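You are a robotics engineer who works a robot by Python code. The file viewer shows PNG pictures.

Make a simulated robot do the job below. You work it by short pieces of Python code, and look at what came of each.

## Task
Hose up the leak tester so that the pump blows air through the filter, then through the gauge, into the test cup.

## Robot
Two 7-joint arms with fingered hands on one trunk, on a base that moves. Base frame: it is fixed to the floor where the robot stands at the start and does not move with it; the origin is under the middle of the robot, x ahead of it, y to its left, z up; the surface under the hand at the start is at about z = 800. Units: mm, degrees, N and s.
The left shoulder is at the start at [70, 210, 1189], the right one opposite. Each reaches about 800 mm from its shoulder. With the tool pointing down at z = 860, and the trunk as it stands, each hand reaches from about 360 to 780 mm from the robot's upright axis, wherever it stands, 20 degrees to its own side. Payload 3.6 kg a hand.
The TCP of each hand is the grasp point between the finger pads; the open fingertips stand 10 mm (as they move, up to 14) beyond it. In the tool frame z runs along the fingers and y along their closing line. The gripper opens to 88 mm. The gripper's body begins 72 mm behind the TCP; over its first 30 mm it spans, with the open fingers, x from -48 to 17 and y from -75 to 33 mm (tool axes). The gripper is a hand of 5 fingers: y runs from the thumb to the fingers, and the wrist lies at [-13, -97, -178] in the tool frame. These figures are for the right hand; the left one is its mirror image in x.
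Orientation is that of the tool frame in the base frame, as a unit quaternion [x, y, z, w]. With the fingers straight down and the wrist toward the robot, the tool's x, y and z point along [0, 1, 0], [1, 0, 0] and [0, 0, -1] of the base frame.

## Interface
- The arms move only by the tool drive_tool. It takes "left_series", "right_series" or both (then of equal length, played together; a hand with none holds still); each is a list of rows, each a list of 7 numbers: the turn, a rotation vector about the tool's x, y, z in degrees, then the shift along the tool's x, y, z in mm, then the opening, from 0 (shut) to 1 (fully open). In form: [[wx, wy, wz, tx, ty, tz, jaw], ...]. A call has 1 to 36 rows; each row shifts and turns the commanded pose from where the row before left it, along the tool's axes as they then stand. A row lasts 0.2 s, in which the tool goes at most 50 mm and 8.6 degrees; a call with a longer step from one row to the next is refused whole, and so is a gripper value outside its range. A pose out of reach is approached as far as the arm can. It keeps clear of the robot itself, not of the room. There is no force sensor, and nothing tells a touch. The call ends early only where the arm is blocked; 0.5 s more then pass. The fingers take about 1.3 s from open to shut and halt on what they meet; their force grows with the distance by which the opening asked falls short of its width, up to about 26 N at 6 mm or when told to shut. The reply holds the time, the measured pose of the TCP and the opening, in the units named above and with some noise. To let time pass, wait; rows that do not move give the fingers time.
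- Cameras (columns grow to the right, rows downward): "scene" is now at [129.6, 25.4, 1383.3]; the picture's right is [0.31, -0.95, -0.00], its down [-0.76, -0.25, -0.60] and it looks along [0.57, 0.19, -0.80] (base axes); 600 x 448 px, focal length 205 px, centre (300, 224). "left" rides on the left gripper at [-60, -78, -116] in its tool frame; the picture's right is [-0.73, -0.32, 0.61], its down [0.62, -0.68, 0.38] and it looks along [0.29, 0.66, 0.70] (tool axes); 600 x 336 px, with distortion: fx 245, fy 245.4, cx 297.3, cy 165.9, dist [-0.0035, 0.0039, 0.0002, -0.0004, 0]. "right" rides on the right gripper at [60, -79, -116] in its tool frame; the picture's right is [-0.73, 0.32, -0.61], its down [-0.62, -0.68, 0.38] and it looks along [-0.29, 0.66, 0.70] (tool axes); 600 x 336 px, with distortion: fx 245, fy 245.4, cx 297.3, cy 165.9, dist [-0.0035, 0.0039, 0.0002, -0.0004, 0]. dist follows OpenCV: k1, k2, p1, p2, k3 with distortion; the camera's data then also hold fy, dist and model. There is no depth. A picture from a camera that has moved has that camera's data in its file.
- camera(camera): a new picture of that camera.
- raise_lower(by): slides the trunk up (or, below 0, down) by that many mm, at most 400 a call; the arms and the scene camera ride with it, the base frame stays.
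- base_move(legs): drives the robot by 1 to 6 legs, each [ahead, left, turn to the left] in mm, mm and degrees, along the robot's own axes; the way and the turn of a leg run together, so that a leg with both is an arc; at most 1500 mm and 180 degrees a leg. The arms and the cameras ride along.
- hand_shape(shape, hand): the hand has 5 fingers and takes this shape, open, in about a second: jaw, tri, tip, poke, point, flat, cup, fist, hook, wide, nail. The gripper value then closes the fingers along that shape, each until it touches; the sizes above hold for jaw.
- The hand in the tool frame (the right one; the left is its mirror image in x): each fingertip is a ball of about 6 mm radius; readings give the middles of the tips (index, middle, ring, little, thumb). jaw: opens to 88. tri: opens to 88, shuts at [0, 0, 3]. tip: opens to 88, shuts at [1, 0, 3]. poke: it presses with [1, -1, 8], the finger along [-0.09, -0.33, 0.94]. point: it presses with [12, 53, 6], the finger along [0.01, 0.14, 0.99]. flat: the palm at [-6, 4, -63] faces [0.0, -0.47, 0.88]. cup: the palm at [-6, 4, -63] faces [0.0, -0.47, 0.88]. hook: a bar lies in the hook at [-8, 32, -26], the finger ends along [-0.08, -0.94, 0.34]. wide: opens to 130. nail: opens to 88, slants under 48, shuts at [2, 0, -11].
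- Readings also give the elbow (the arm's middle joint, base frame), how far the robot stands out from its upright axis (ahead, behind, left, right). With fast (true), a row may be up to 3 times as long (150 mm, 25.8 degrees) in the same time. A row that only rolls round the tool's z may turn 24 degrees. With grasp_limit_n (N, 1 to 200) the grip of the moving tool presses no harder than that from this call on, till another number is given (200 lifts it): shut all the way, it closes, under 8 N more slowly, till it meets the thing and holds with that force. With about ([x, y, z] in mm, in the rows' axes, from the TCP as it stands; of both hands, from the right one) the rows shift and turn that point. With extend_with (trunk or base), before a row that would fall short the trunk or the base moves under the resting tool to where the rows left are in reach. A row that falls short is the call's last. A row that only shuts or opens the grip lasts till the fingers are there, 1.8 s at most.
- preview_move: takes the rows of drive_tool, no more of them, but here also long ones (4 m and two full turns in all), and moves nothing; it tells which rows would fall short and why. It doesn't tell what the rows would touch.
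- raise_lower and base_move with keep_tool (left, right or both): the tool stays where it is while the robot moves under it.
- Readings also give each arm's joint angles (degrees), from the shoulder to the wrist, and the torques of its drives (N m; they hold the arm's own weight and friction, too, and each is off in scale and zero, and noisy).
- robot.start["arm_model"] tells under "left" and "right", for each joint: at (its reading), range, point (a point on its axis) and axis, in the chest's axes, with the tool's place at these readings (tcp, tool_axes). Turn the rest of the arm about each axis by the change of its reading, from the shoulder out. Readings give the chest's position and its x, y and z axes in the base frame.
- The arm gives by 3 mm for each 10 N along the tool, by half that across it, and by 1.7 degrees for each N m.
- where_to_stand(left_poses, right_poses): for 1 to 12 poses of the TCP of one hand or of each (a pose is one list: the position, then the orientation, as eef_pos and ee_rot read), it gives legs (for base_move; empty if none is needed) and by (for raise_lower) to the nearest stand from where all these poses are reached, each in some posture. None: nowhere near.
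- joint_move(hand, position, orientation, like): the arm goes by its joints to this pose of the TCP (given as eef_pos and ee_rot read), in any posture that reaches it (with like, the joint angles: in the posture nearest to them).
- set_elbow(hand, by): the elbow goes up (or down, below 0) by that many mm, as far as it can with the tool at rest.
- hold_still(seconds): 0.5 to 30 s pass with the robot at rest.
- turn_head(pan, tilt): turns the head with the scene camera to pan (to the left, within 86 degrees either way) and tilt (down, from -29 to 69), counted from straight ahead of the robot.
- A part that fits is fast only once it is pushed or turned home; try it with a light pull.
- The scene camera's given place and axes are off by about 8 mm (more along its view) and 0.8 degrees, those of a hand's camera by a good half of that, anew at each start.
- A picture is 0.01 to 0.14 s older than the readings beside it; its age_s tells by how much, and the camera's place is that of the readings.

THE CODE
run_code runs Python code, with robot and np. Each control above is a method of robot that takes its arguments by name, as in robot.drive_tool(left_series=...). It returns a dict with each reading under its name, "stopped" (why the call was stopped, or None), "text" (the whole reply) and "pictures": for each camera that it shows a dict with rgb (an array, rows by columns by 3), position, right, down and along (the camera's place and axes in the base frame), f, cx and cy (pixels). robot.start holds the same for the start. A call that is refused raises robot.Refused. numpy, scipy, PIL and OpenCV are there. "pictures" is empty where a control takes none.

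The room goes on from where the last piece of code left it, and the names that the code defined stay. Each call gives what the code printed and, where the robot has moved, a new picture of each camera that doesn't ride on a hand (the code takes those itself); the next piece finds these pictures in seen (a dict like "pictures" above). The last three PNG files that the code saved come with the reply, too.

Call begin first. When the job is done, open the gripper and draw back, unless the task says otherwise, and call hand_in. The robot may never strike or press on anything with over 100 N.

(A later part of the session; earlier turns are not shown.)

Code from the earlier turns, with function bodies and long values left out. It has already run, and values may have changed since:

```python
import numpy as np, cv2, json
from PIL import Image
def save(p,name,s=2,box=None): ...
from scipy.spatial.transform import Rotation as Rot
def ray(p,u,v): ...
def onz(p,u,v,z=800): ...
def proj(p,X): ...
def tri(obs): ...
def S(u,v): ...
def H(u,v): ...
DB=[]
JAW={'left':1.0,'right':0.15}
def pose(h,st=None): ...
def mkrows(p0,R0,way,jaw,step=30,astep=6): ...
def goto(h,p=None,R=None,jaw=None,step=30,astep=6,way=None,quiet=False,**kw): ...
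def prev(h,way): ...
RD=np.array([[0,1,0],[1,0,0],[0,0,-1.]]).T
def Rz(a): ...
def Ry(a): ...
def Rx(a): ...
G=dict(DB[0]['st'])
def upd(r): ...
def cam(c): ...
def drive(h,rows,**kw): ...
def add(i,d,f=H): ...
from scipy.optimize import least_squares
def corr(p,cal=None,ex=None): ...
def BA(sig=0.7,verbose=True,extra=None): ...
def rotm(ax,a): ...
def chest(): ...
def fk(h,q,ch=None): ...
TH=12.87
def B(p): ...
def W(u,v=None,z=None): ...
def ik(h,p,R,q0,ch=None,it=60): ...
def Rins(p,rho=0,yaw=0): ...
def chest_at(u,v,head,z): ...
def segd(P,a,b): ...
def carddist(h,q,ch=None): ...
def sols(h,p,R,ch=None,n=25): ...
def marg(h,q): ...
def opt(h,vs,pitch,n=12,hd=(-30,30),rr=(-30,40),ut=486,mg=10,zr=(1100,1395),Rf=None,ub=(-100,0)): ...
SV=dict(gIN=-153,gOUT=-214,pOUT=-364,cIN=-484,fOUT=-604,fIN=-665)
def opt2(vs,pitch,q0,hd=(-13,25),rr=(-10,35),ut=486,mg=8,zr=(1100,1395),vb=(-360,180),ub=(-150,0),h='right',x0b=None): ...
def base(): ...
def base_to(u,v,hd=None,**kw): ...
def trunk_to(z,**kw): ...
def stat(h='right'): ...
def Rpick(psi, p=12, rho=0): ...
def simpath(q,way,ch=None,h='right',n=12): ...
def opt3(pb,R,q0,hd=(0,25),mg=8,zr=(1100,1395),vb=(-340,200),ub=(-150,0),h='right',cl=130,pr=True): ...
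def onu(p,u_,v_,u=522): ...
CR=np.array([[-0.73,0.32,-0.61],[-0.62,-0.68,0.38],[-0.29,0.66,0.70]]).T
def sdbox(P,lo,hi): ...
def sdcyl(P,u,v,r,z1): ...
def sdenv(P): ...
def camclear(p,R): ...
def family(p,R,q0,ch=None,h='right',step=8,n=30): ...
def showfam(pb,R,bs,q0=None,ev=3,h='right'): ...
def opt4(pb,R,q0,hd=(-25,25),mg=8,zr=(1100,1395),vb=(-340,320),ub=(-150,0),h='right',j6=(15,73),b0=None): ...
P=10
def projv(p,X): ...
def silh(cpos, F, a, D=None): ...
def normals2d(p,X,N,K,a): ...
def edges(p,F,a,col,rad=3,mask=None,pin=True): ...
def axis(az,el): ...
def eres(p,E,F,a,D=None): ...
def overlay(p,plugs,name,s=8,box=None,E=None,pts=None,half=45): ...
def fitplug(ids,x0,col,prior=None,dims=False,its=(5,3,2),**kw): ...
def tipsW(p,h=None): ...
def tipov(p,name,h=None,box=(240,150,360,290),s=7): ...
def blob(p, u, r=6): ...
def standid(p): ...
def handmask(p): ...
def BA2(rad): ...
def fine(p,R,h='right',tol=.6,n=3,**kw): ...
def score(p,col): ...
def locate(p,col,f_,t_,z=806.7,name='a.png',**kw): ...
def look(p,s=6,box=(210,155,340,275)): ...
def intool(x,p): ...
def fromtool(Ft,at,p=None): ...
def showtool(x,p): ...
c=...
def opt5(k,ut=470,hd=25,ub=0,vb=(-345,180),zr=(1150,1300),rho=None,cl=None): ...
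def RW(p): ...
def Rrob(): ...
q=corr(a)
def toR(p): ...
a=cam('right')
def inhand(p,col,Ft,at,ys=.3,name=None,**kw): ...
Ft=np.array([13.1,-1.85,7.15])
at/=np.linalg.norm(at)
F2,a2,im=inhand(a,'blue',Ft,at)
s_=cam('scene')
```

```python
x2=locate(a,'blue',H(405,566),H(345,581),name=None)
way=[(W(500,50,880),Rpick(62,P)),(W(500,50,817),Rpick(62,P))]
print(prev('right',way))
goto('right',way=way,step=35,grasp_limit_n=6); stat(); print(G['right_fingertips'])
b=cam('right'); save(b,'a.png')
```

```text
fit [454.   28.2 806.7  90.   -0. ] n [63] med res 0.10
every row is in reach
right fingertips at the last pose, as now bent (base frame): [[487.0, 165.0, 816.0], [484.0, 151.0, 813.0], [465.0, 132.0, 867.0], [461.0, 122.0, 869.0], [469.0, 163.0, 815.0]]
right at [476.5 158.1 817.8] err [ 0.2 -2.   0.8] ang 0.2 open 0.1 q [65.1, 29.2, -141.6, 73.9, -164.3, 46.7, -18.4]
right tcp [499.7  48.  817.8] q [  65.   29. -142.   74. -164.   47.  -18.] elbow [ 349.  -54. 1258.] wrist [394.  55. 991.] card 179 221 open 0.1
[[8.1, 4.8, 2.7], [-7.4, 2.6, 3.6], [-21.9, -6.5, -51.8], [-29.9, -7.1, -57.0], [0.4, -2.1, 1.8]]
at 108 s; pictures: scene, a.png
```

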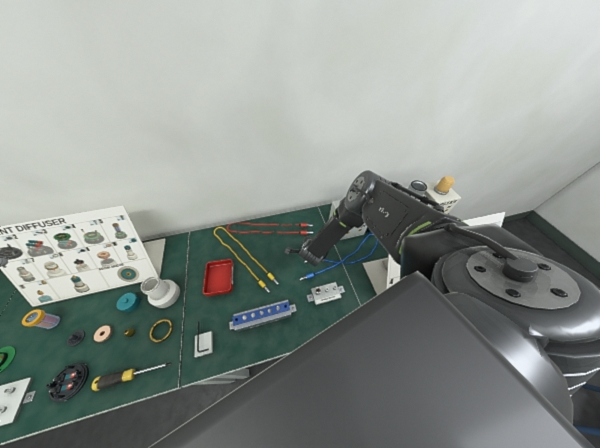

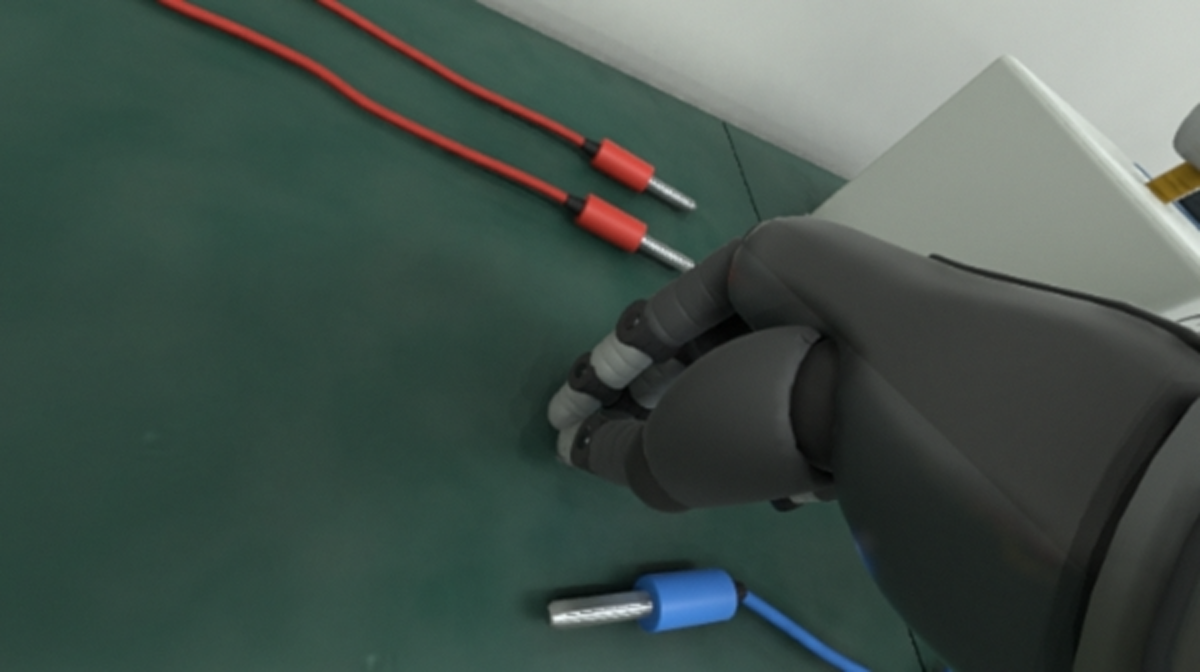

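```python
goto('right',W(490,30,930),Rpick(62,P),jaw=.35); stat()
a=cam('right'); save(a,'a.png')
s_=cam('scene'); save(s_,'b.png',5,(250,180,450,320))
```

```text
right at [472.8 140.3 928.1] err [ 1.8  1.9 -1.9] ang 0.2 open 28.8 q [76.4, 49.2, -132.1, 101.9, -163.1, 58.8, -35.2]
right tcp [492.2  31.5 928.1] q [  76.   49. -132.  102. -163.   59.  -35.] elbow [ 336. -145. 1326.] wrist [ 384.   38. 1103.] card 182 257 open 28.8
at 110 s; pictures: scene, a.png, b.png
```

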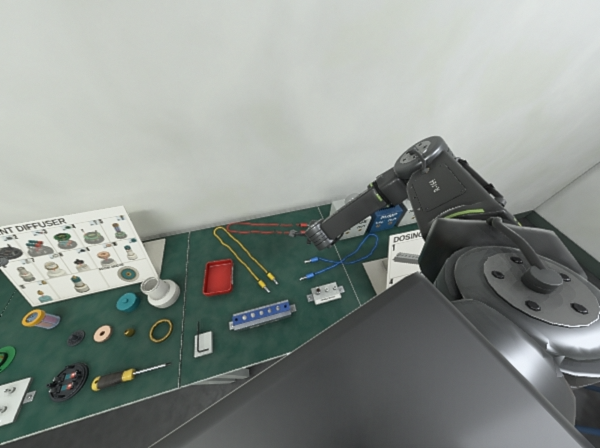

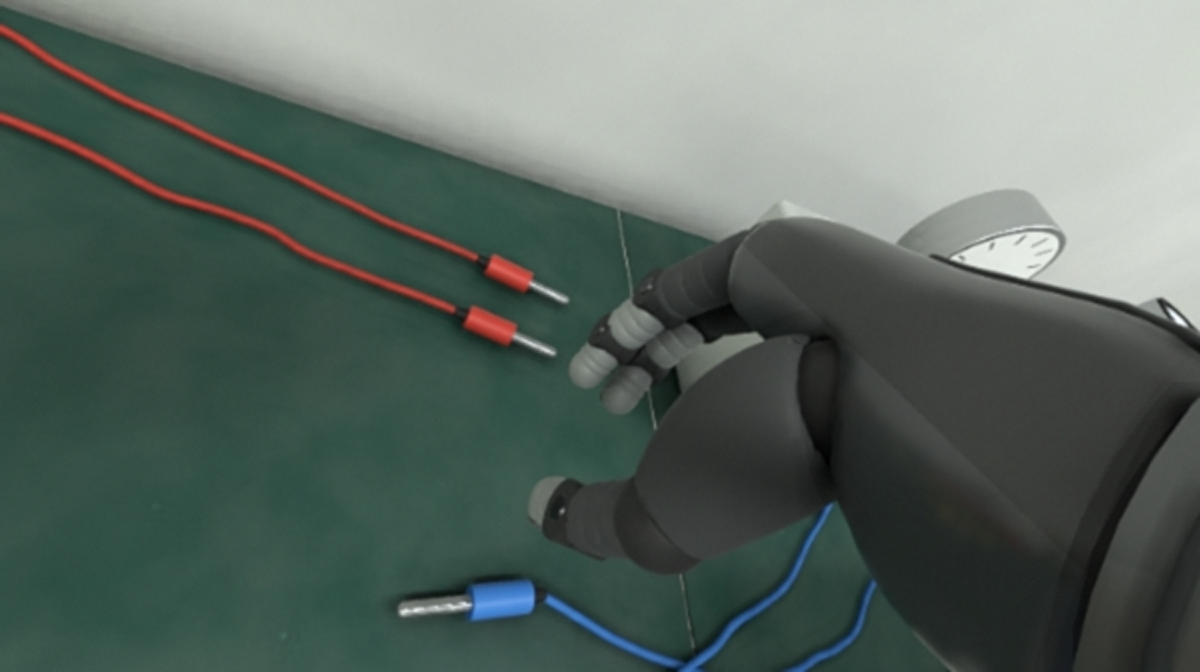

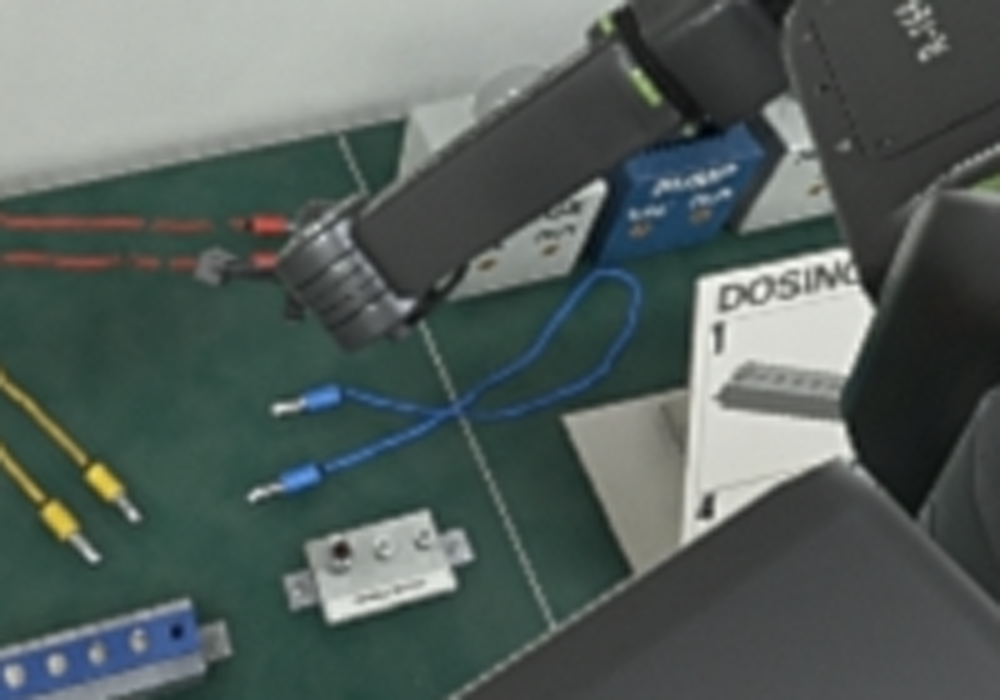

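```python
q=corr(s_); f=lambda u,v:B(onz(q,250+u/5-.4,180+v/5-.4,807))
print(f(283,483),f(250,497),'b2',f(305,403),f(273,409))
P=4
for bs in[(-37,202,14,1395),(-127,270,5,1300),(-150,250,10,1350),(-100,250,5,1350)]: showfam([398,40,810],Rpick(95,P),bs,q0=[45,41,-80,46,-101,15,-164])
```

```text
[396.1  67.9 807. ] [391.7  96.3 807. ] b2 [458.8  30.4 807. ] [460.4  57.7 807. ]
base (-37, 202, 14, 1395) 0
base (-127, 270, 5, 1300) 18
    [  53.   53.  -99.   88. -163.   31.  -96.] elbow [ 141. -148. 1174.] card 146
    [  42.   54.  -83.   88. -160.   34. -109.] elbow [ 119. -150. 1150.] card 147
    [  31.   52.  -66.   88. -157.   36. -121.] elbow [  96. -147. 1125.] card 149
    [  20.   47.  -49.   88. -156.   40. -133.] elbow [  73. -135. 1097.] card 153
    [  12.   40.  -33.   88. -155.   44. -146.] elbow [  49. -113. 1066.] card 160
    [   6.   31.  -18.   88. -157.   49. -161.] elbow [  28.  -77. 1036.] card 168
base (-150, 250, 10, 1350) 13
    [  32.   48.  -72.   76. -163.   29. -110.] elbow [ 115. -130. 1163.] card 154
    [  23.   45.  -56.   76. -160.   31. -125.] elbow [  91. -124. 1140.] card 157
    [  15.   39.  -40.   76. -158.   34. -139.] elbow [  68. -109. 1115.] card 161
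    [   9.   32.  -24.   76. -158.   38. -154.] elbow [  45.  -83. 1090.] card 167
    [   5.   22.   -9.   76. -159.   42. -169.] elbow [  28.  -46. 1068.] card 173
base (-100, 250, 5, 1350) 0
at 110 s; pictures: none, as the robot has not moved
```

```python
goto('right',W(500,40,1010),Rpick(75,P)); 
base_to(-170,250); base_to(-170,250,3); trunk_to(1290); stat()
way=[(W(398,54,900),Rpick(96,P)),(W(398,54,809),Rpick(96,P))]
print(prev('right',way))
goto('right',W(398,54,850),Rpick(96,P),way=[way[0],(W(398,54,850),Rpick(96,P))]); stat()
a=cam('right'); save(a,'a.png')
```

```text
right at [ 477.5  148.9 1010.8] err [-1.  -1.5  0.8] ang 0.4 open 28.8 q [83.7, 59.1, -124.0, 113.3, -155.1, 61.1, -64.0]
base [-172.7  247.4   14.6] chest z 1395.0
base [-169.5  253.     3. ] chest z 1394.5
chest [-219.6, 208.2, 1291.7] None
right tcp [322.7 -14.8 907.4] q [  84.   59. -124.  113. -155.   61.  -64.] elbow [  98. -197. 1256.] wrist [ 224.    5. 1085.] card 205 312 open 28.8
every row is in reach
right fingertips at the last pose, as now bent (base frame): [[394.0, 156.0, 804.0], [399.0, 142.0, 804.0], [379.0, 117.0, 853.0], [381.0, 107.0, 858.0], [356.0, 135.0, 805.0]]
right at [375.6 141.6 848.8] err [-0.4  0.3 -1.2] ang 0.4 open 28.8 q [74.3, 44.4, -118.0, 86.8, -151.7, 31.5, -93.1]
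right tcp [397.7  54.4 848.8] q [  74.   44. -118.   87. -152.   32.  -93.] elbow [ 145. -139. 1215.] wrist [ 303.   20. 1027.] card 168 253 open 28.8
at 119 s; pictures: scene, a.png
```

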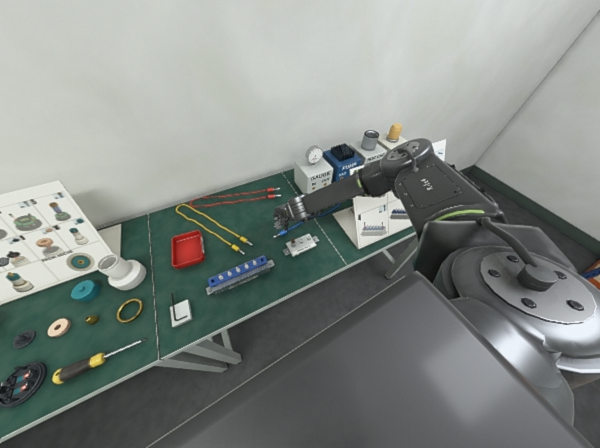

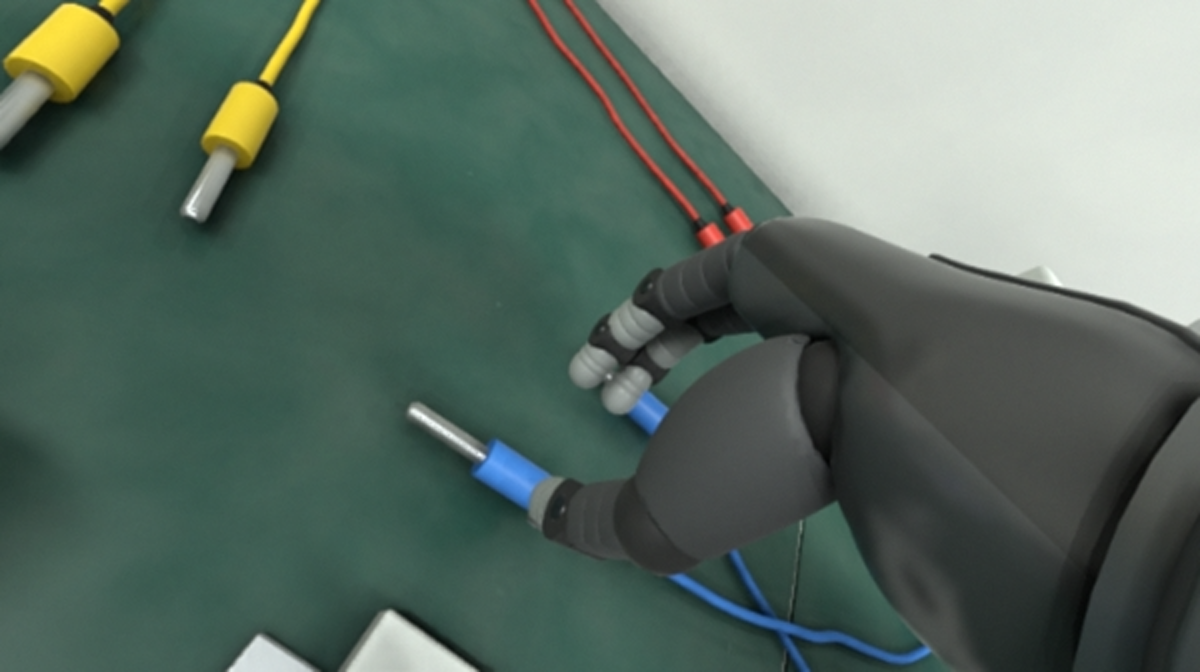

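```python
x=locate(a,'blue',H(484,458),H(410,407))
T=x[:3]-13.8*B(axis(x[3],0)); Rg=Rpick(x[3],P)
goto('right',W(T[0],T[1],820),Rg,jaw=.28); fine(W(T[0],T[1],813),Rg,n=2,step=8)
c=cam('right'); x,E=fitplug([c['id']],x,'blue',prior=lambda y:[(y[2]-806.7)/.1,y[4]/.2],mask=handmask(c),its=(3,2)); showtool(x,c)
R_=pose('right')[1]
for i in range(6):
    drive('right',[[0,0,0,*map(float,R_.T@[0,0,-1.2]),.28]]); print(B(pose('right')[0]),np.array(G['right_fingertips'])[[0,1,4]].ravel(),np.round(G['right_joint torques'],2))
c=cam('right'); Image.fromarray(look(c)).save('b.png')
```

```text
fit [392.9  66.5 806.7  95.1   0. ] n [50] med res 0.17
right at [372.9 139.9 821.1] err [0.4 0.7 1.1] ang 0.5 open 24.3 q [69.0, 42.8, -115.8, 82.4, -156.4, 29.5, -90.1]
fine [395.3  53.4 814. ] err [1.2 0.6 1. ] ang 0.31 open 24.5
fit [392.2  66.9 806.7  95.5  -0. ] n [42] med res 0.08
in tool F [13.1 -2.   8.3] pitch 4.2 yaw -0.6 tip [43.1 -2.3 10.5]
[395.6  51.6 811.5] [  7.6  18.2   2.8  -7.6  18.2   3.   -0.5 -18.2   2.9] [10.3  1.6  5.6 -0.1 -0.3 -0.3 -0.1]
[395.   51.8 811.4] [  7.6  18.2   2.8  -7.6  18.2   3.   -0.5 -18.2   2.9] [10.1  2.6  5.2 -0.2 -0.4 -0.2 -0. ]
[395.2  52.  810.9] [  7.6  18.2   2.8  -7.6  18.2   3.   -0.5 -18.2   2.9] [ 9.   1.3  4.4  0.2 -0.2 -0.2 -0.1]
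[395.7  52.  809.4] [  7.6  18.2   2.8  -7.3  17.1   2.6  -0.9 -19.8   3.8] [ 7.8  1.2  3.   0.7  0.1 -0.3 -0.1]
[395.6  52.1 809.4] [  7.6  18.2   2.8  -7.3  17.1   2.6   0.4 -19.3   2.6] [ 7.4  1.9  2.3 -0.7  0.1  0.1 -0.2]
[396.   52.3 809.3] [  7.6  18.2   2.8  -7.7  16.9   3.6  -0.2 -18.8   2. ] [ 6.9  2.   1.6 -0.7  0.1  0.1 -0.2]
at 126 s; pictures: scene, a.png, b.png
```

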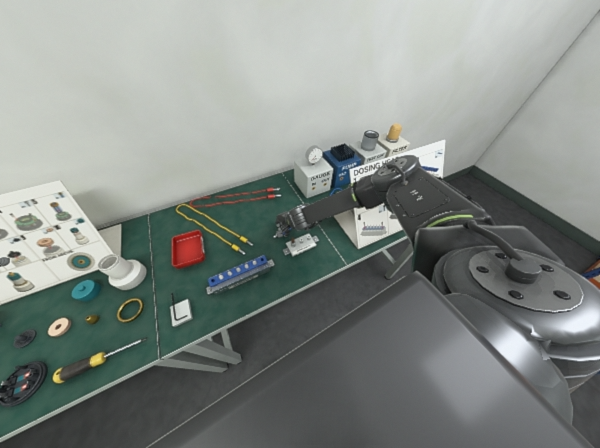

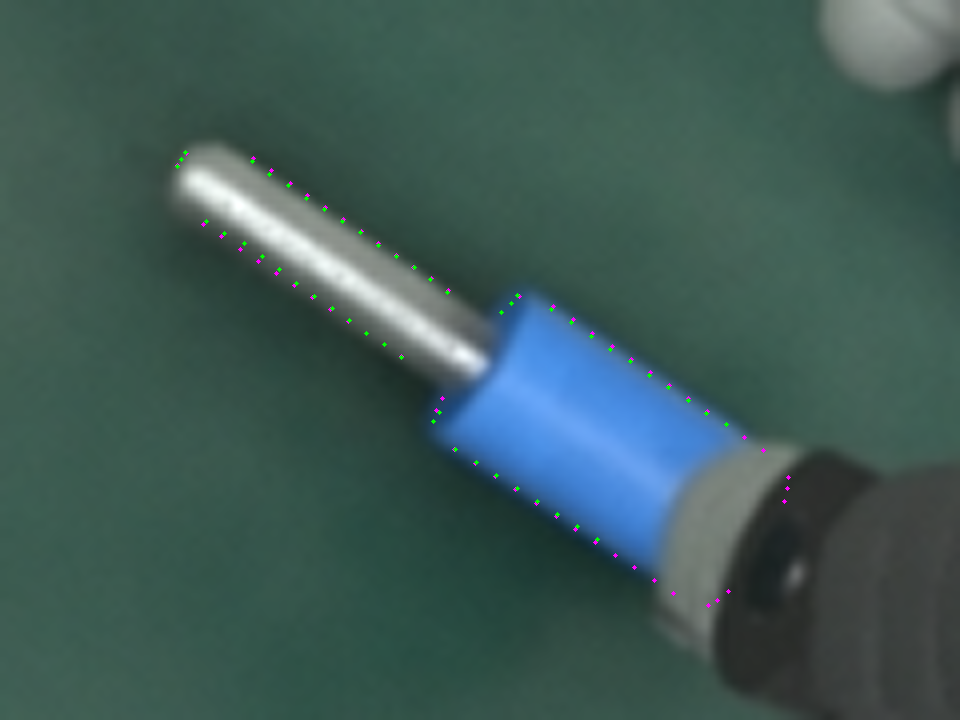

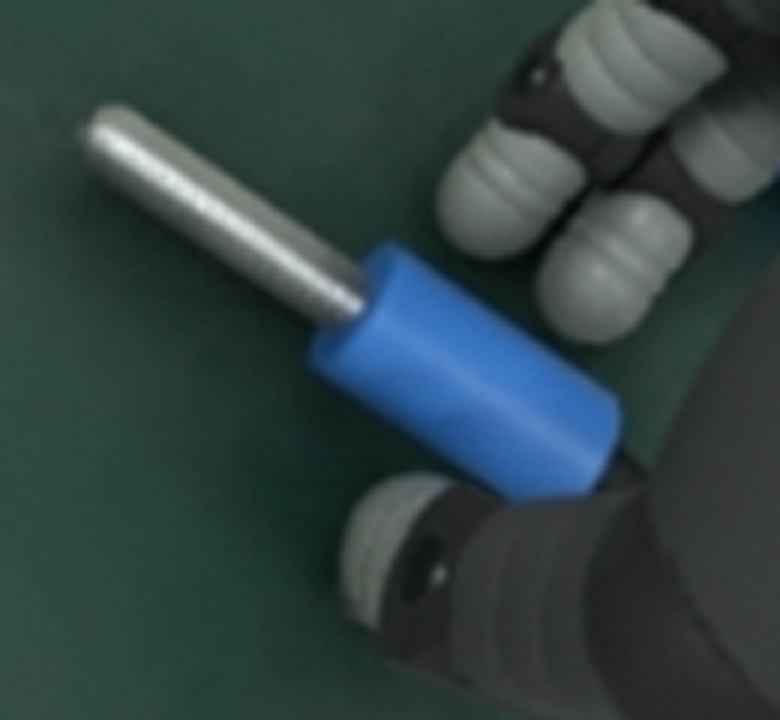

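```python
def shift(d,jaw=None,h='right',n=1,**kw):
    # shift by d in bench axes, from the commanded pose
    if jaw is not None: JAW[h]=jaw
    R_=pose(h)[1]; return drive(h,[[0,0,0,*map(float,R_.T@W(d)/n),JAW[h]]]*n,**kw)
def tips(h='right'): return np.array(G[h+'_fingertips'])[[0,1,4]].ravel()
shift([0,0,5]); shift([-2.3,.6,0]); shift([0,0,-3.8]); print(B(pose('right')[0]))
shift([0,0,0],jaw=0,n=2,grasp_limit_n=6); print(G['right_opening'],tips(),B(pose('right')[0]))
a=cam('right')
xa,E=fitplug([a['id']],x,'blue',prior=lambda y:[(y[2]-806.7)/.3,y[4]/.5],mask=handmask(a),its=(3,2)); Ft,at=showtool(xa,a)
shift([0,0,12],n=3); ims=[look(a,4)]
for i in range(3):
    b=cam('right'); inhand(b,'blue',Ft,at); print(G['time_s'],G['right_opening'],tips()); ims.append(look(b,4))
    if i<2: upd(robot.hold_still(seconds=15))
Image.fromarray(np.vstack([np.hstack(ims[:2]),np.hstack(ims[2:])])).save('a.png')
```

```text
[394.1  51.8 809.2]
8.7 [  8.5   8.5   3.7  -6.6   9.7   3.2  -0.7 -15.1   3.2] [395.4  52.8 809.8]
fit [392.2  66.9 806.7  95.5  -0. ] n [0] med res 0.00
in tool F [14.1 -2.   4.1] pitch 3.9 yaw -0.5 tip [44.  -2.3  6.1]
fit [392.7  32.5 812.7  95.7  -5.8] n [11] med res 0.19
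in tool F [-18.7  -2.    3.8] pitch 9.9 yaw -0.8 tip [10.9 -2.4  8.9]
130.5 8.7 [  8.    7.7   4.3  -7.8  10.1   3.5  -1.1 -14.2   1.5]
fit [395.8  -6.  819.   95.9  -8.4] n [26] med res 0.27
in tool F [-56.8  -2.1  -5.2] pitch 12.4 yaw -1.0 tip [-27.5  -2.6   1.3]
145.5 7.3 [  7.2   7.9   3.1  -8.1   8.8   2.9  -0.7 -14.4   2.5]
fit [389.4  66.2 811.2  95.5  -2.4] n [36] med res 0.24
in tool F [14.9 -2.2  7.7] pitch 6.5 yaw -0.6 tip [44.7 -2.5 11.1]
160.5 8.5 [  6.7   9.5   3.9  -7.1  10.1   3.   -0.1 -13.3   2.5]
at 161 s; pictures: scene, a.png
```

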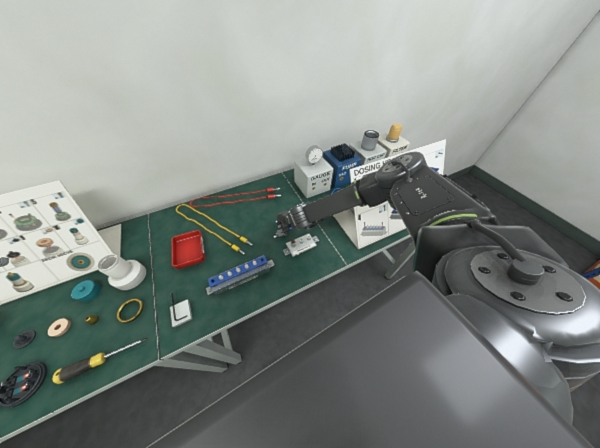

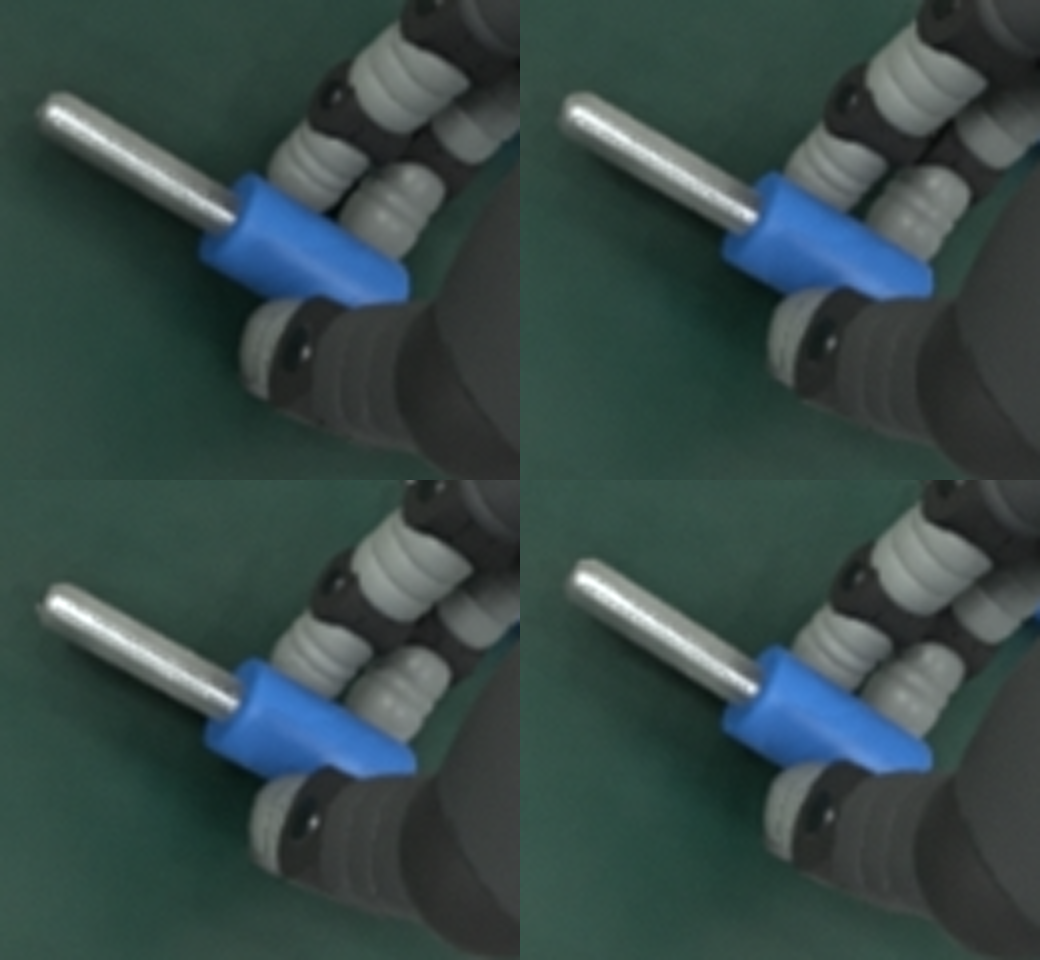

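```python
import io,contextlib
def tool_xa(F,pitch,yaw):
    a=np.array([np.cos(np.radians(pitch))*np.cos(np.radians(yaw)),np.cos(np.radians(pitch))*np.sin(np.radians(yaw)),np.sin(np.radians(pitch))]); return np.array(F,float),a
def camtool(p):
    # the corrected camera in the tool frame (fixed mount, free of reading noise)
    t,R=pose(p['cam'],p['st']); q=corr(p); o=dict(q); o['position']=R.T@(q['position']-t)
    for k in('right','down','along'): o[k]=R.T@q[k]
    return o
cs_=[camtool(d) for d in DB if d['cam']=='right' and d['id']>=15]
print(np.std([c['position'] for c in cs_],0),np.mean([c['position'] for c in cs_],0))
CT={k:np.mean([c[k] for c in cs_],0) for k in('position','right','down','along')}
def ctool(p): return {**p,**CT}
def tmask(p):
    T=projv(ctool(p),np.array(p['st']['right_fingertips'])[[0,1,4]])
    return lambda u,k: np.linalg.norm(T[2]-u)<17 or (u[0]>T[2,0] and u[1]>T[2,1]-17) or (k<2 and np.linalg.norm(T[:2]-u,axis=1).min()<MR)
MR=0
def fit_in(p,col,y0,sig,search=True,pin=True,name=None,q=None):
    # y0=(Fx,Fy,Fz,pitch,yaw) in the tool frame, sig: prior widths
    q=q or ctool(p); y0=np.array(y0,float); sig=np.array(sig,float); m=tmask(p); best=None
    for d in ([(0,0,0)]+[(dx,dy,dw) for dx in(-2.5,0,2.5) for dy in(-4,-2,0,2,4) for dw in(-4,0,4)] if search else [(0,0,0)]):
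        y=y0+[d[0],d[1],0,0,d[2]]; E=edges(q,*tool_xa(y[:3],*y[3:]),col,2.5,mask=m,pin=pin)
        sc=len(E)+3*sum(e[3] in(1,3) for e in E)
        if best is None or sc>best[0]: best=(sc,y)
    y=best[1]
    for rad in(3,2.5,2):
        E=edges(q,*tool_xa(y[:3],*y[3:]),col,rad,mask=m,pin=pin)
        s=least_squares(lambda y:np.r_[eres(q,E,*tool_xa(y[:3],*y[3:]))/.6,np.zeros(0)].clip(-3,3).tolist()+list((y-y0)/sig),y); y=s.x
    F,a=tool_xa(y[:3],*y[3:]); print('F',F,'pitch %.1f yaw %.1f'%tuple(y[3:]),'tip',F+30*a,'n',len(E),'res %.2f'%(np.median(np.abs(s.fun[:-5]))*.6))
    im=overlay(q,[(F,a)],name,6,(210,155,340,275),E=E)
    return y,im
ims=[]
for i in range(4):
    p=DB[-4+i]; t_=np.array(p['st']['right_fingertips']); print('mid y %.1f'%((t_[:2,1].mean()+t_[4,1])/2),end=' ')
    y,im=fit_in(p,'blue',[14.1,-3,4.1,3.9,0],[3,4,.2,.3,5]); ims.append(im)
    y,im=fit_in(p,'blue',y,[3,4,5,.3,5],search=False)
Image.fromarray(np.hstack([ims[0],ims[3]])).save('a.png')
```

```text
[0.9 0.7 0.9] [  56.6  -74.5 -111.1]
mid y -3.0 F [13.9 -4.8  4.2] pitch 3.9 yaw -3.0 tip [43.8 -6.4  6.2] n 44 res 0.30
F [13.2 -3.4  6.5] pitch 3.9 yaw -3.2 tip [43.1 -5.1  8.6] n 45 res 0.29
mid y -2.6 F [13.7 -4.6  4.1] pitch 3.9 yaw -4.4 tip [43.5 -6.9  6.2] n 45 res 0.12
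F [13.5 -4.3  4.6] pitch 3.9 yaw -4.3 tip [43.4 -6.5  6.6] n 46 res 0.12
mid y -3.0 F [12.9 -5.3  4.2] pitch 3.9 yaw -5.5 tip [42.7 -8.1  6.2] n 45 res 0.12
F [12.4 -4.2  5.8] pitch 3.9 yaw -5.7 tip [42.2 -7.2  7.8] n 46 res 0.12
mid y -1.8 F [14.  -3.5  4.1] pitch 3.9 yaw -2.0 tip [43.9 -4.6  6.2] n 45 res 0.17
F [13.6 -2.7  5.5] pitch 3.8 yaw -2.1 tip [43.5 -3.8  7.5] n 45 res 0.15
at 161 s; pictures: a.png
```

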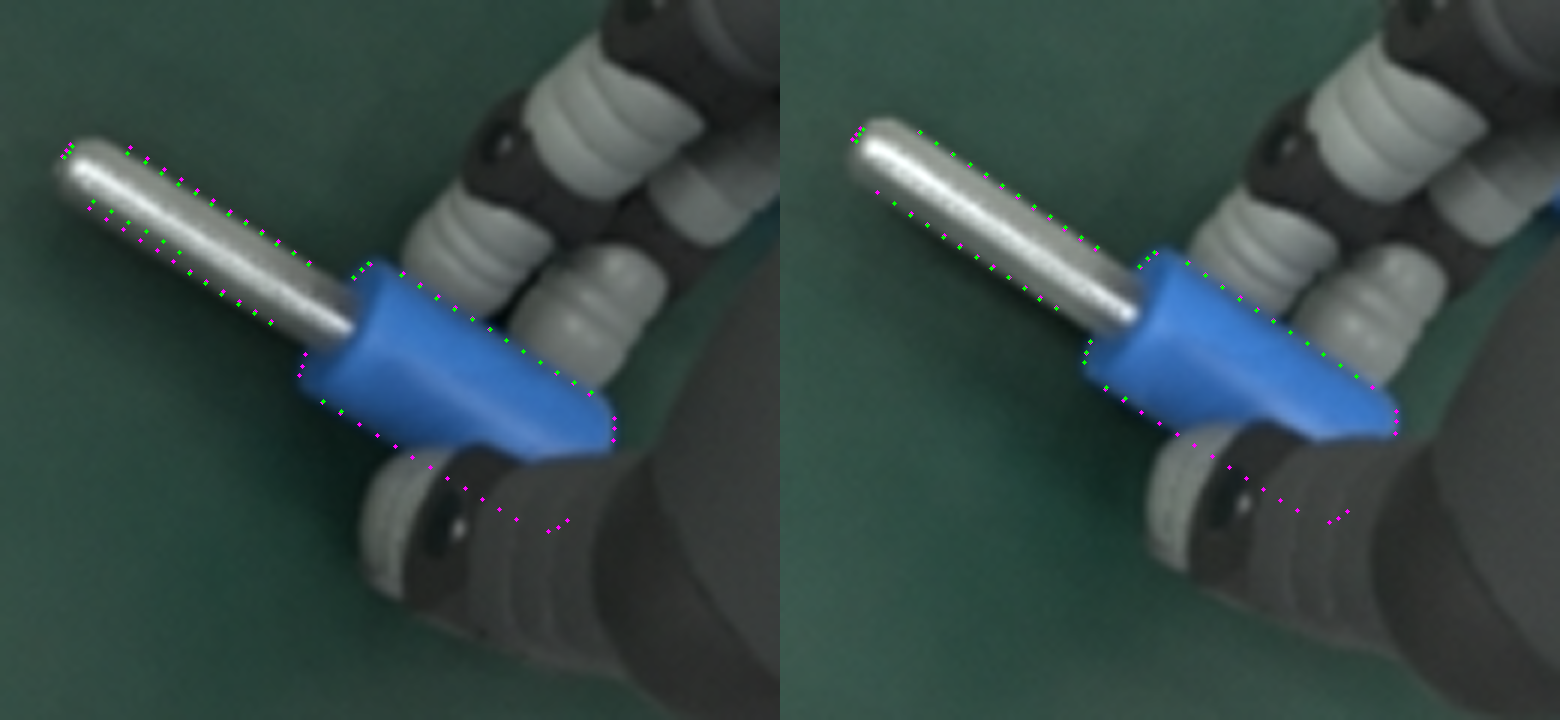

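```python
YH=np.array([14,-3.5,4.1,3.9,-2])
def chk(col='blue',name=None):
    global YH
    p=cam('right'); print('t',G['time_s'],'open',G['right_opening'],tips(),end=' ')
    y,im=fit_in(p,col,YH,[3,4,.5,.5,5],name=name); return p,y,im
for pb,az,bs in[((450,20,1000),40,(-170,253,3,1395)),((450,20,1000),40,(-50,200,14,1395)),((465,-10,1000),15,(-50,200,14,1395)),((465,-10,1000),15,(50,150,25,1395)),((465,-22,1000),0,(50,150,25,1395))]:
    showfam(pb,Rpick(az,P,20),bs,q0=[60,60,-120,100,-140,60,0],ev=4)
goto('right',way=[(W(410,50,860),Rpick(90,P)),(W(450,20,897),Rpick(40,P,20))],step=20,astep=5); stat()
p,y,im=chk(name='a.png')
```

```text
base (-170, 253, 3, 1395) 17
    [  92.   25. -142.   63.  -82.   43.  -84.] elbow [ 200.  -53. 1385.] card 243
    [  84.   32. -120.   63.  -99.   54.  -84.] elbow [ 185.  -81. 1350.] card 238
    [  72.   35.  -97.   63. -114.   64.  -88.] elbow [ 169.  -94. 1310.] card 229
    [  60.   34.  -74.   63. -128.   73.  -93.] elbow [ 153.  -92. 1269.] card 221
    [  49.   30.  -50.   63. -143.   80. -101.] elbow [ 138.  -74. 1229.] card 216
base (-50, 200, 14, 1395) 13
    [  99.   51. -142.  108. -120.   54.  -42.] elbow [ 322. -159. 1406.] card 238
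    [  83.   59. -120.  108. -125.   65.  -50.] elbow [ 298. -189. 1361.] card 223
    [  65.   62.  -97.  108. -129.   73.  -57.] elbow [ 276. -202. 1321.] card 207
    [  46.   61.  -73.  108. -134.   80.  -63.] elbow [ 254. -205. 1283.] card 190
base (-50, 200, 14, 1395) 11
    [ 101.   50. -145.  104. -110.   56.  -27.] elbow [ 324. -156. 1412.] card 235
    [  86.   59. -122.  104. -117.   68.  -33.] elbow [ 300. -187. 1367.] card 222
    [  68.   62.  -99.  104. -123.   76.  -38.] elbow [ 279. -200. 1327.] card 206
base (50, 150, 25, 1395) 8
    [  95.   70. -142.  130. -130.   71.   -4.] elbow [ 432. -215. 1382.] card 231
    [  75.   75. -119.  130. -132.   77.  -10.] elbow [ 411. -234. 1354.] card 220
base (50, 150, 25, 1395) 8
    [  98.   69. -145.  129. -125.   70.    7.] elbow [ 433. -214. 1388.] card 232
    [  78.   75. -122.  129. -127.   77.    2.] elbow [ 411. -234. 1359.] card 222
right at [433.8 120.6 897.1] err [-0.4  0.9  0.1] ang 0.2 open 9.6 q [78.5, 35.4, -108.2, 65.8, -107.8, 59.8, -84.3]
right tcp [449.8  20.9 897.1] q [  78.   35. -108.   66. -108.   60.  -84.] elbow [ 176.  -95. 1227.] wrist [ 408.   29. 1098.] card 173 246 open 9.6
t 163.8 open 9.6 [  7.2   7.6   3.   -7.1  10.1   3.   -1.6 -13.    2. ] F [12.8 -4.1  4.1] pitch 3.9 yaw -3.3 tip [42.7 -5.8  6.1] n 33 res 0.23
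at 164 s; pictures: scene, a.png
```

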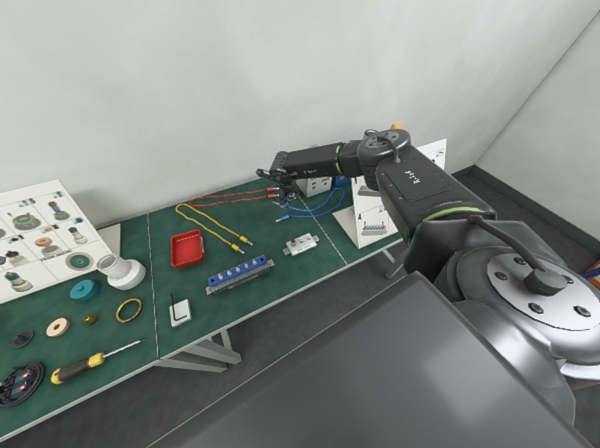

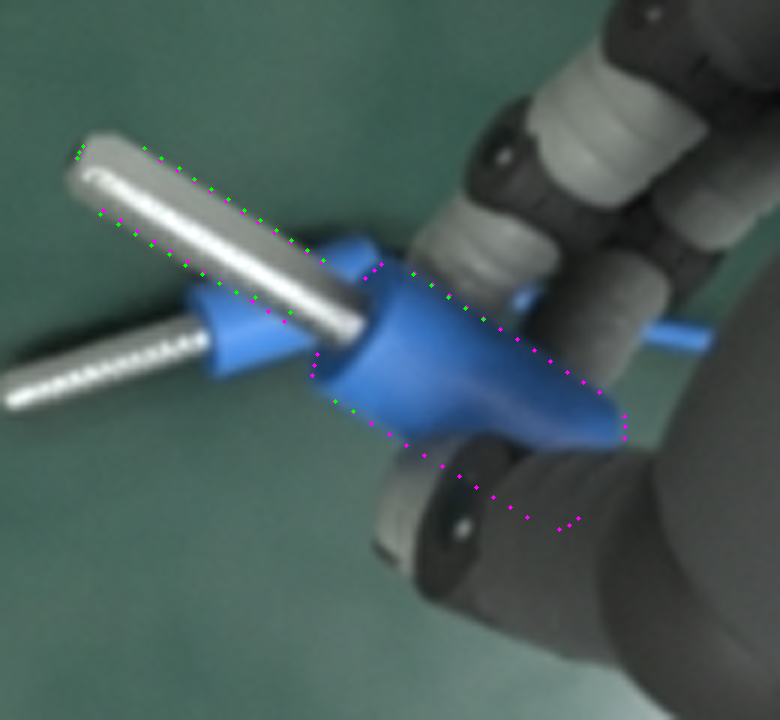

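```python
def base_legs(u,v,hd,first='turn',**kw):
    x,y,h=G['robot x, y, heading']; dh=hd+TH-h; d=W(u,v,0)-[x,y,0]; legs=[]
    if first=='turn':
        d=Rz(h+dh).T@d; legs=[[0,0,float(dh)],[float(d[0]),float(d[1]),0]]
    else:
        d=Rz(h).T@d; legs=[[float(d[0]),float(d[1]),0],[0,0,float(dh)]]
    legs=[l for l in legs if np.hypot(l[0],l[1])>3 or abs(l[2])>1]
    r=upd(robot.base_move(legs=legs,**kw)); print('base',base(),r['stopped'],'t',G['time_s']); return not r['stopped']
trunk_to(1395)
goto('right',W(465,0,980),Rpick(15,P,25),astep=5); stat()
ok=base_legs(-50,200,14,keep_tool='right'); stat()
p,y,im=chk(name='a.png')
```

```text
chest [-219.6, 208.8, 1396.3] None
right at [454.  105.4 980. ] err [0.7 1.8 0. ] ang 0.4 open 9.6 q [74.0, 29.7, -105.0, 48.7, -99.6, 62.7, -74.0]
right tcp [466.1   1.6 980. ] q [  74.   30. -105.   49. -100.   63.  -74.] elbow [ 184.  -68. 1312.] wrist [ 437.    6. 1185.] card 216 311 open 9.6
base [-48.9 202.8  14.1] None t 172.7
right tcp [463.4   1.4 982.8] q [  75.   60. -110.  101. -118.   66.  -37.] elbow [ 291. -191. 1341.] wrist [ 436.    8. 1183.] card 203 277 open 7.8
t 172.7 open 7.8 [  7.7   8.1   4.5  -7.6   9.4   2.7  -0.1 -14.    3.3] F [13.7 -4.3  4. ] pitch 3.8 yaw -2.3 tip [43.6 -5.5  6.1] n 34 res 0.23
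at 173 s; pictures: scene, a.png
```

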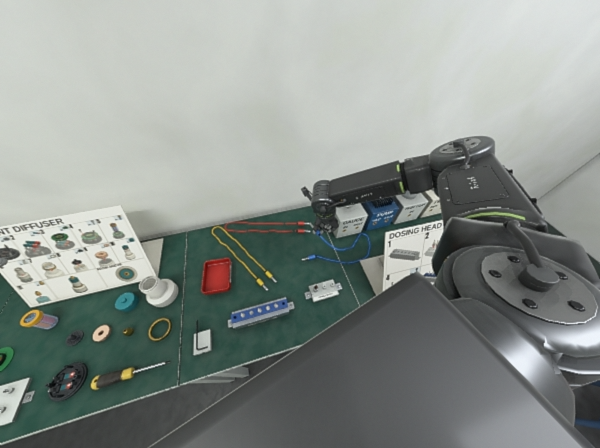

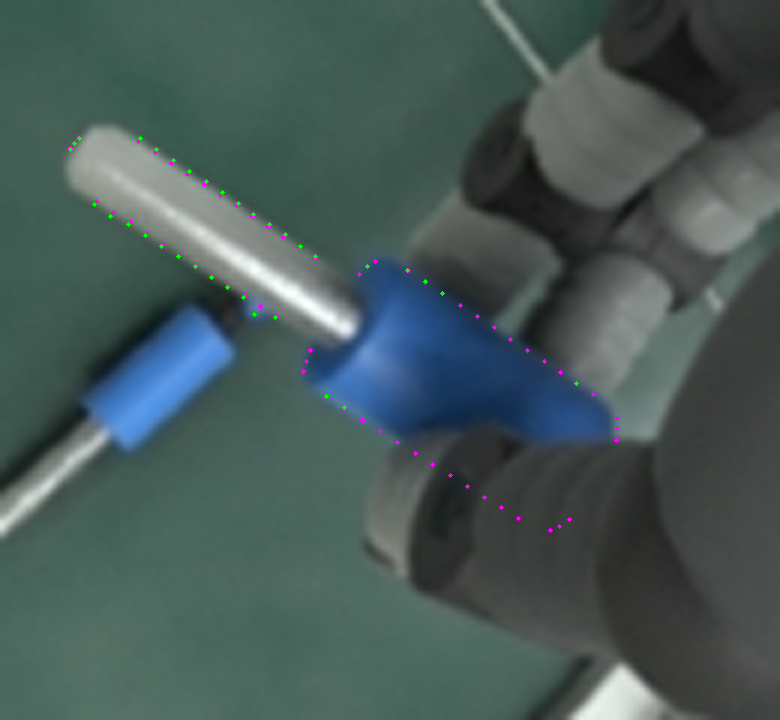

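```python
ok=base_legs(45,140,25,keep_tool='right'); stat()
goto('right',W(465,-20,950),Rins(P,20),astep=4); stat()
goto('right',W(465,-20,860),Rins(P,20)); stat()
p,y,im=chk(name='a.png'); save(p,'b.png')
```

```text
base [ 38.5 136.2  24.5] None t 177.5
right tcp [464.4   1.  981.7] q [  68.   72. -113.  125. -132.   71.  -11.] elbow [ 408. -237. 1344.] wrist [ 434.    6. 1184.] card 207 281 open 7.3
right at [458.2  83.1 950.2] err [ 0.4 -1.   0.2] ang 0.3 open 7.2 q [62.6, 67.8, -112.5, 119.5, -131.3, 73.5, 3.9]
right tcp [465.2 -21.  950.2] q [  63.   68. -112.  120. -131.   74.    4.] elbow [ 416. -224. 1326.] wrist [ 437.    9. 1151.] card 190 265 open 7.2
right at [457.8  85.6 860.5] err [0.  1.5 0.5] ang 0.3 open 7.2 q [53.7, 56.8, -115.0, 102.1, -135.6, 62.5, 6.5]
right tcp [465.4 -18.5 860.5] q [  54.   57. -115.  102. -136.   62.    6.] elbow [ 429. -184. 1279.] wrist [ 439.   10. 1060.] card 153 223 open 7.2
t 180.5 open 7.2 [  7.7   8.1   4.5  -7.    9.4   3.2  -0.7 -13.9   3.3] F [13.1 -4.9  4.1] pitch 3.9 yaw -4.2 tip [43.  -7.1  6.1] n 36 res 0.16
at 180 s; pictures: scene, a.png, b.png
```

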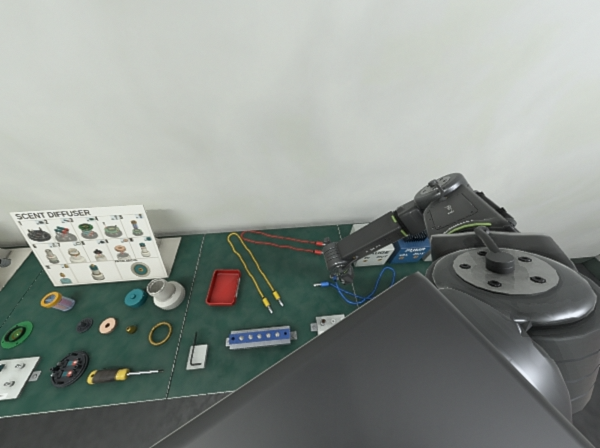

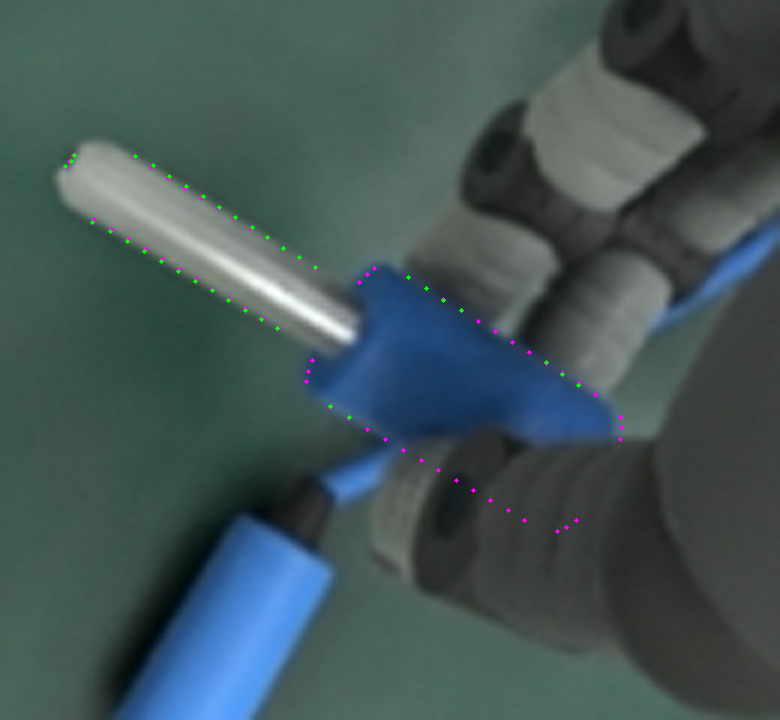

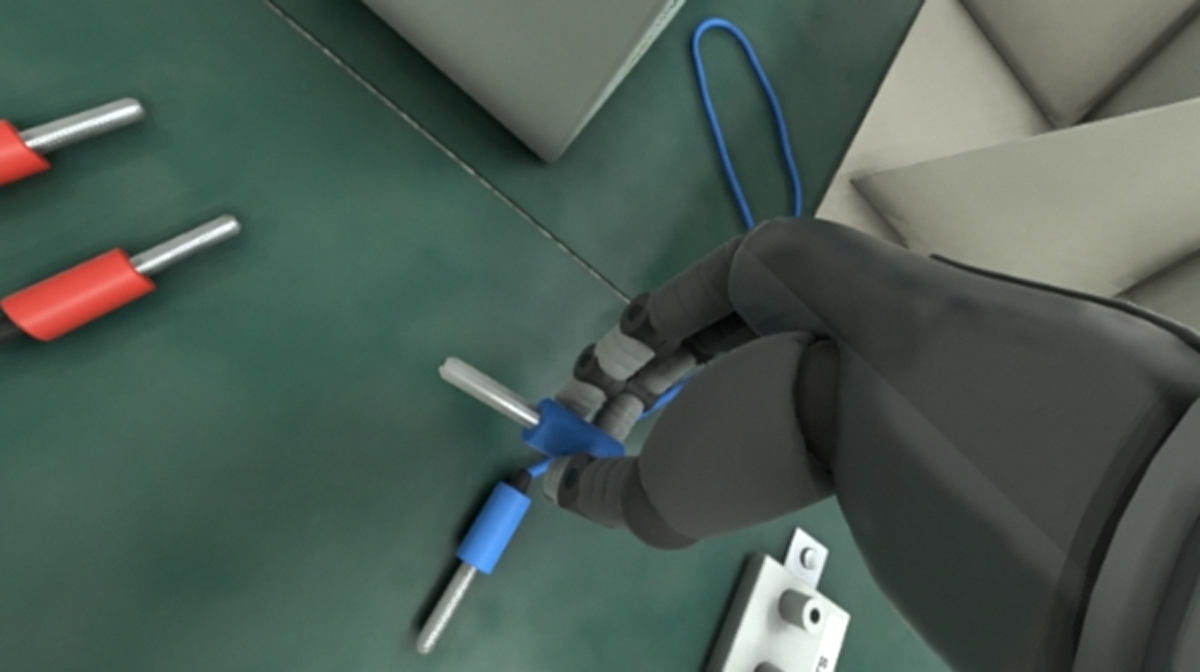

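```python
CLP=np.array([-60,-78,-116.]); CLR=np.array([[-0.73,-0.32,0.61],[0.62,-0.68,0.38],[0.29,0.66,0.70]]).T
def lookpose(cp,tg,px=(420,150),h='left',q0=None,rolls=range(0,360,15),ch=None):
    CRr,CPp=(CLR,CLP) if h=='left' else (CR,np.array([60,-79,-116.]))
    d=CRr@[(px[0]-297)/245,(px[1]-166)/245,1]; d/=np.linalg.norm(d); w=W(tg)-W(cp); w/=np.linalg.norm(w)
    R0=Rot.align_vectors([w],[d])[0].as_matrix(); out=[]; q0=np.array(G[h+'_joint angles']) if q0 is None else q0
    for r_ in rolls:
        R=rotm(w,np.radians(r_))@R0; p=W(cp)-R@CPp
        q=ik(h,p,R,q0,ch,it=100)
        if q is not None: out.append((Rot.from_matrix(pose(h)[1].T@R).magnitude()*57.3,marg(h,q),p,R,q))
    out.sort(key=lambda o:o[0]); return out
out=lookpose([290,180,1010],[490,-20,850])
for o in out[:6]: print(round(o[0]),round(o[1]),B(o[2]),o[4].round(),'wrist',B(fk('left',o[4])[2][5]),'elbow',B(fk('left',o[4])[2][3]))
stat('left')
```

```text
left tcp [ 284.1  536.3 1327.9] q [ 10. 140.  -9. 137. 128. -24.   4.] elbow [ -77.  535. 1634.] wrist [ 186.  548. 1507.] card 856 705 open 87.8
at 180 s; pictures: none, as the robot has not moved
```

```python
for cp in([290,180,1010],[300,200,1060],[380,240,1060],[260,130,1040]):
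  for q0 in([-4,117,38,120,107,-58,44],[30,30,0,80,0,0,0],[40,60,60,90,100,-30,60]):
    out=lookpose(cp,[490,-20,850],q0=np.array(q0,float),rolls=range(0,360,30))
    for o in out[:2]: print(cp,round(o[0]),round(o[1]),B(o[2]),o[4].round(),'wrist',B(fk('left',o[4])[2][5]).round(),'elbow',B(fk('left',o[4])[2][3]).round())
```

```text
[290, 180, 1010] 40 32 [397.4 156.6 904.9] [ -3.   9. -48.  88.  33. -20.   9.] wrist [ 272.  275. 1011.] elbow [  13.  384. 1095.]
[290, 180, 1010] 42 36 [420.5 154.7 936. ] [  7.  13. -59.  91.  24. -17.   1.] wrist [ 292.  273. 1039.] elbow [  48.  423. 1102.]
[290, 180, 1010] 40 0 [397.4 156.6 904.9] [-20. -23.  -9.  88.  43. -46. -48.] wrist [ 272.  276. 1011.] elbow [  10.  217. 1127.]
[290, 180, 1010] 42 0 [420.5 154.7 936. ] [-18. -23. -12.  91.  44. -49. -73.] wrist [ 291.  273. 1039.] elbow [  17.  219. 1126.]
[300, 200, 1060] 36 32 [393.9 177.7 942.5] [ -4.   9. -41.  99.  29. -40.  11.] wrist [ 286.  296. 1067.] elbow [   7.  381. 1094.]
[300, 200, 1060] 39 38 [420.3 173.4 970.7] [ 10.  15. -56. 100.  29. -33.   1.] wrist [ 309.  291. 1093.] elbow [  57.  439. 1107.]
[300, 200, 1060] 36 0 [393.9 177.7 942.5] [-19. -23. -11.  99.  28. -58. -32.] wrist [ 286.  296. 1067.] elbow [  11.  216. 1128.]
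[300, 200, 1060] 39 0 [420.3 173.4 970.7] [-16. -23. -14. 100.  30. -60. -58.] wrist [ 309.  291. 1093.] elbow [  26.  222. 1125.]
[380, 240, 1060] 42 33 [463.9 191.  943. ] [ 24.  10. -56.  77.  65. -40. -10.] wrist [ 398.  335. 1070.] elbow [ 132.  443. 1128.]
[380, 240, 1060] 48 25 [429.6 191.2 924.7] [  8.   2. -35.  81.  48. -55.  10.] wrist [ 368.  336. 1053.] elbow [  82.  380. 1101.]
[380, 240, 1060] 42 0 [463.9 191.  943. ] [  5. -23.  -4.  77.  32. -71. -42.] wrist [ 398.  335. 1070.] elbow [ 118.  269. 1123.]
[380, 240, 1060] 48 0 [429.6 191.2 924.7] [ -1. -23.  -3.  81.  27. -72. -15.] wrist [ 368.  336. 1053.] elbow [  94.  258. 1119.]
[260, 130, 1040] 32 20 [369.3 136.8 934.4] [-22.  -3. -38. 100.   3. -28.  10.] wrist [ 229.  221. 1055.] elbow [ -50.  287. 1110.]
[260, 130, 1040] 34 26 [392.5 133.2 965.4] [-12.   3. -48. 103.  -2. -30.  -1.] wrist [ 250.  217. 1083.] elbow [ -19.  331. 1097.]
[260, 130, 1040] 32 0 [369.3 136.8 934.4] [-33. -23. -20. 100.  24. -34. -36.] wrist [ 229.  221. 1055.] elbow [ -44.  186. 1153.]
[260, 130, 1040] 34 0 [392.5 133.2 965.4] [-31. -23. -24. 103.  23. -37. -61.] wrist [ 250.  217. 1083.] elbow [ -34.  189. 1149.]
at 180 s; pictures: none, as the robot has not moved
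```

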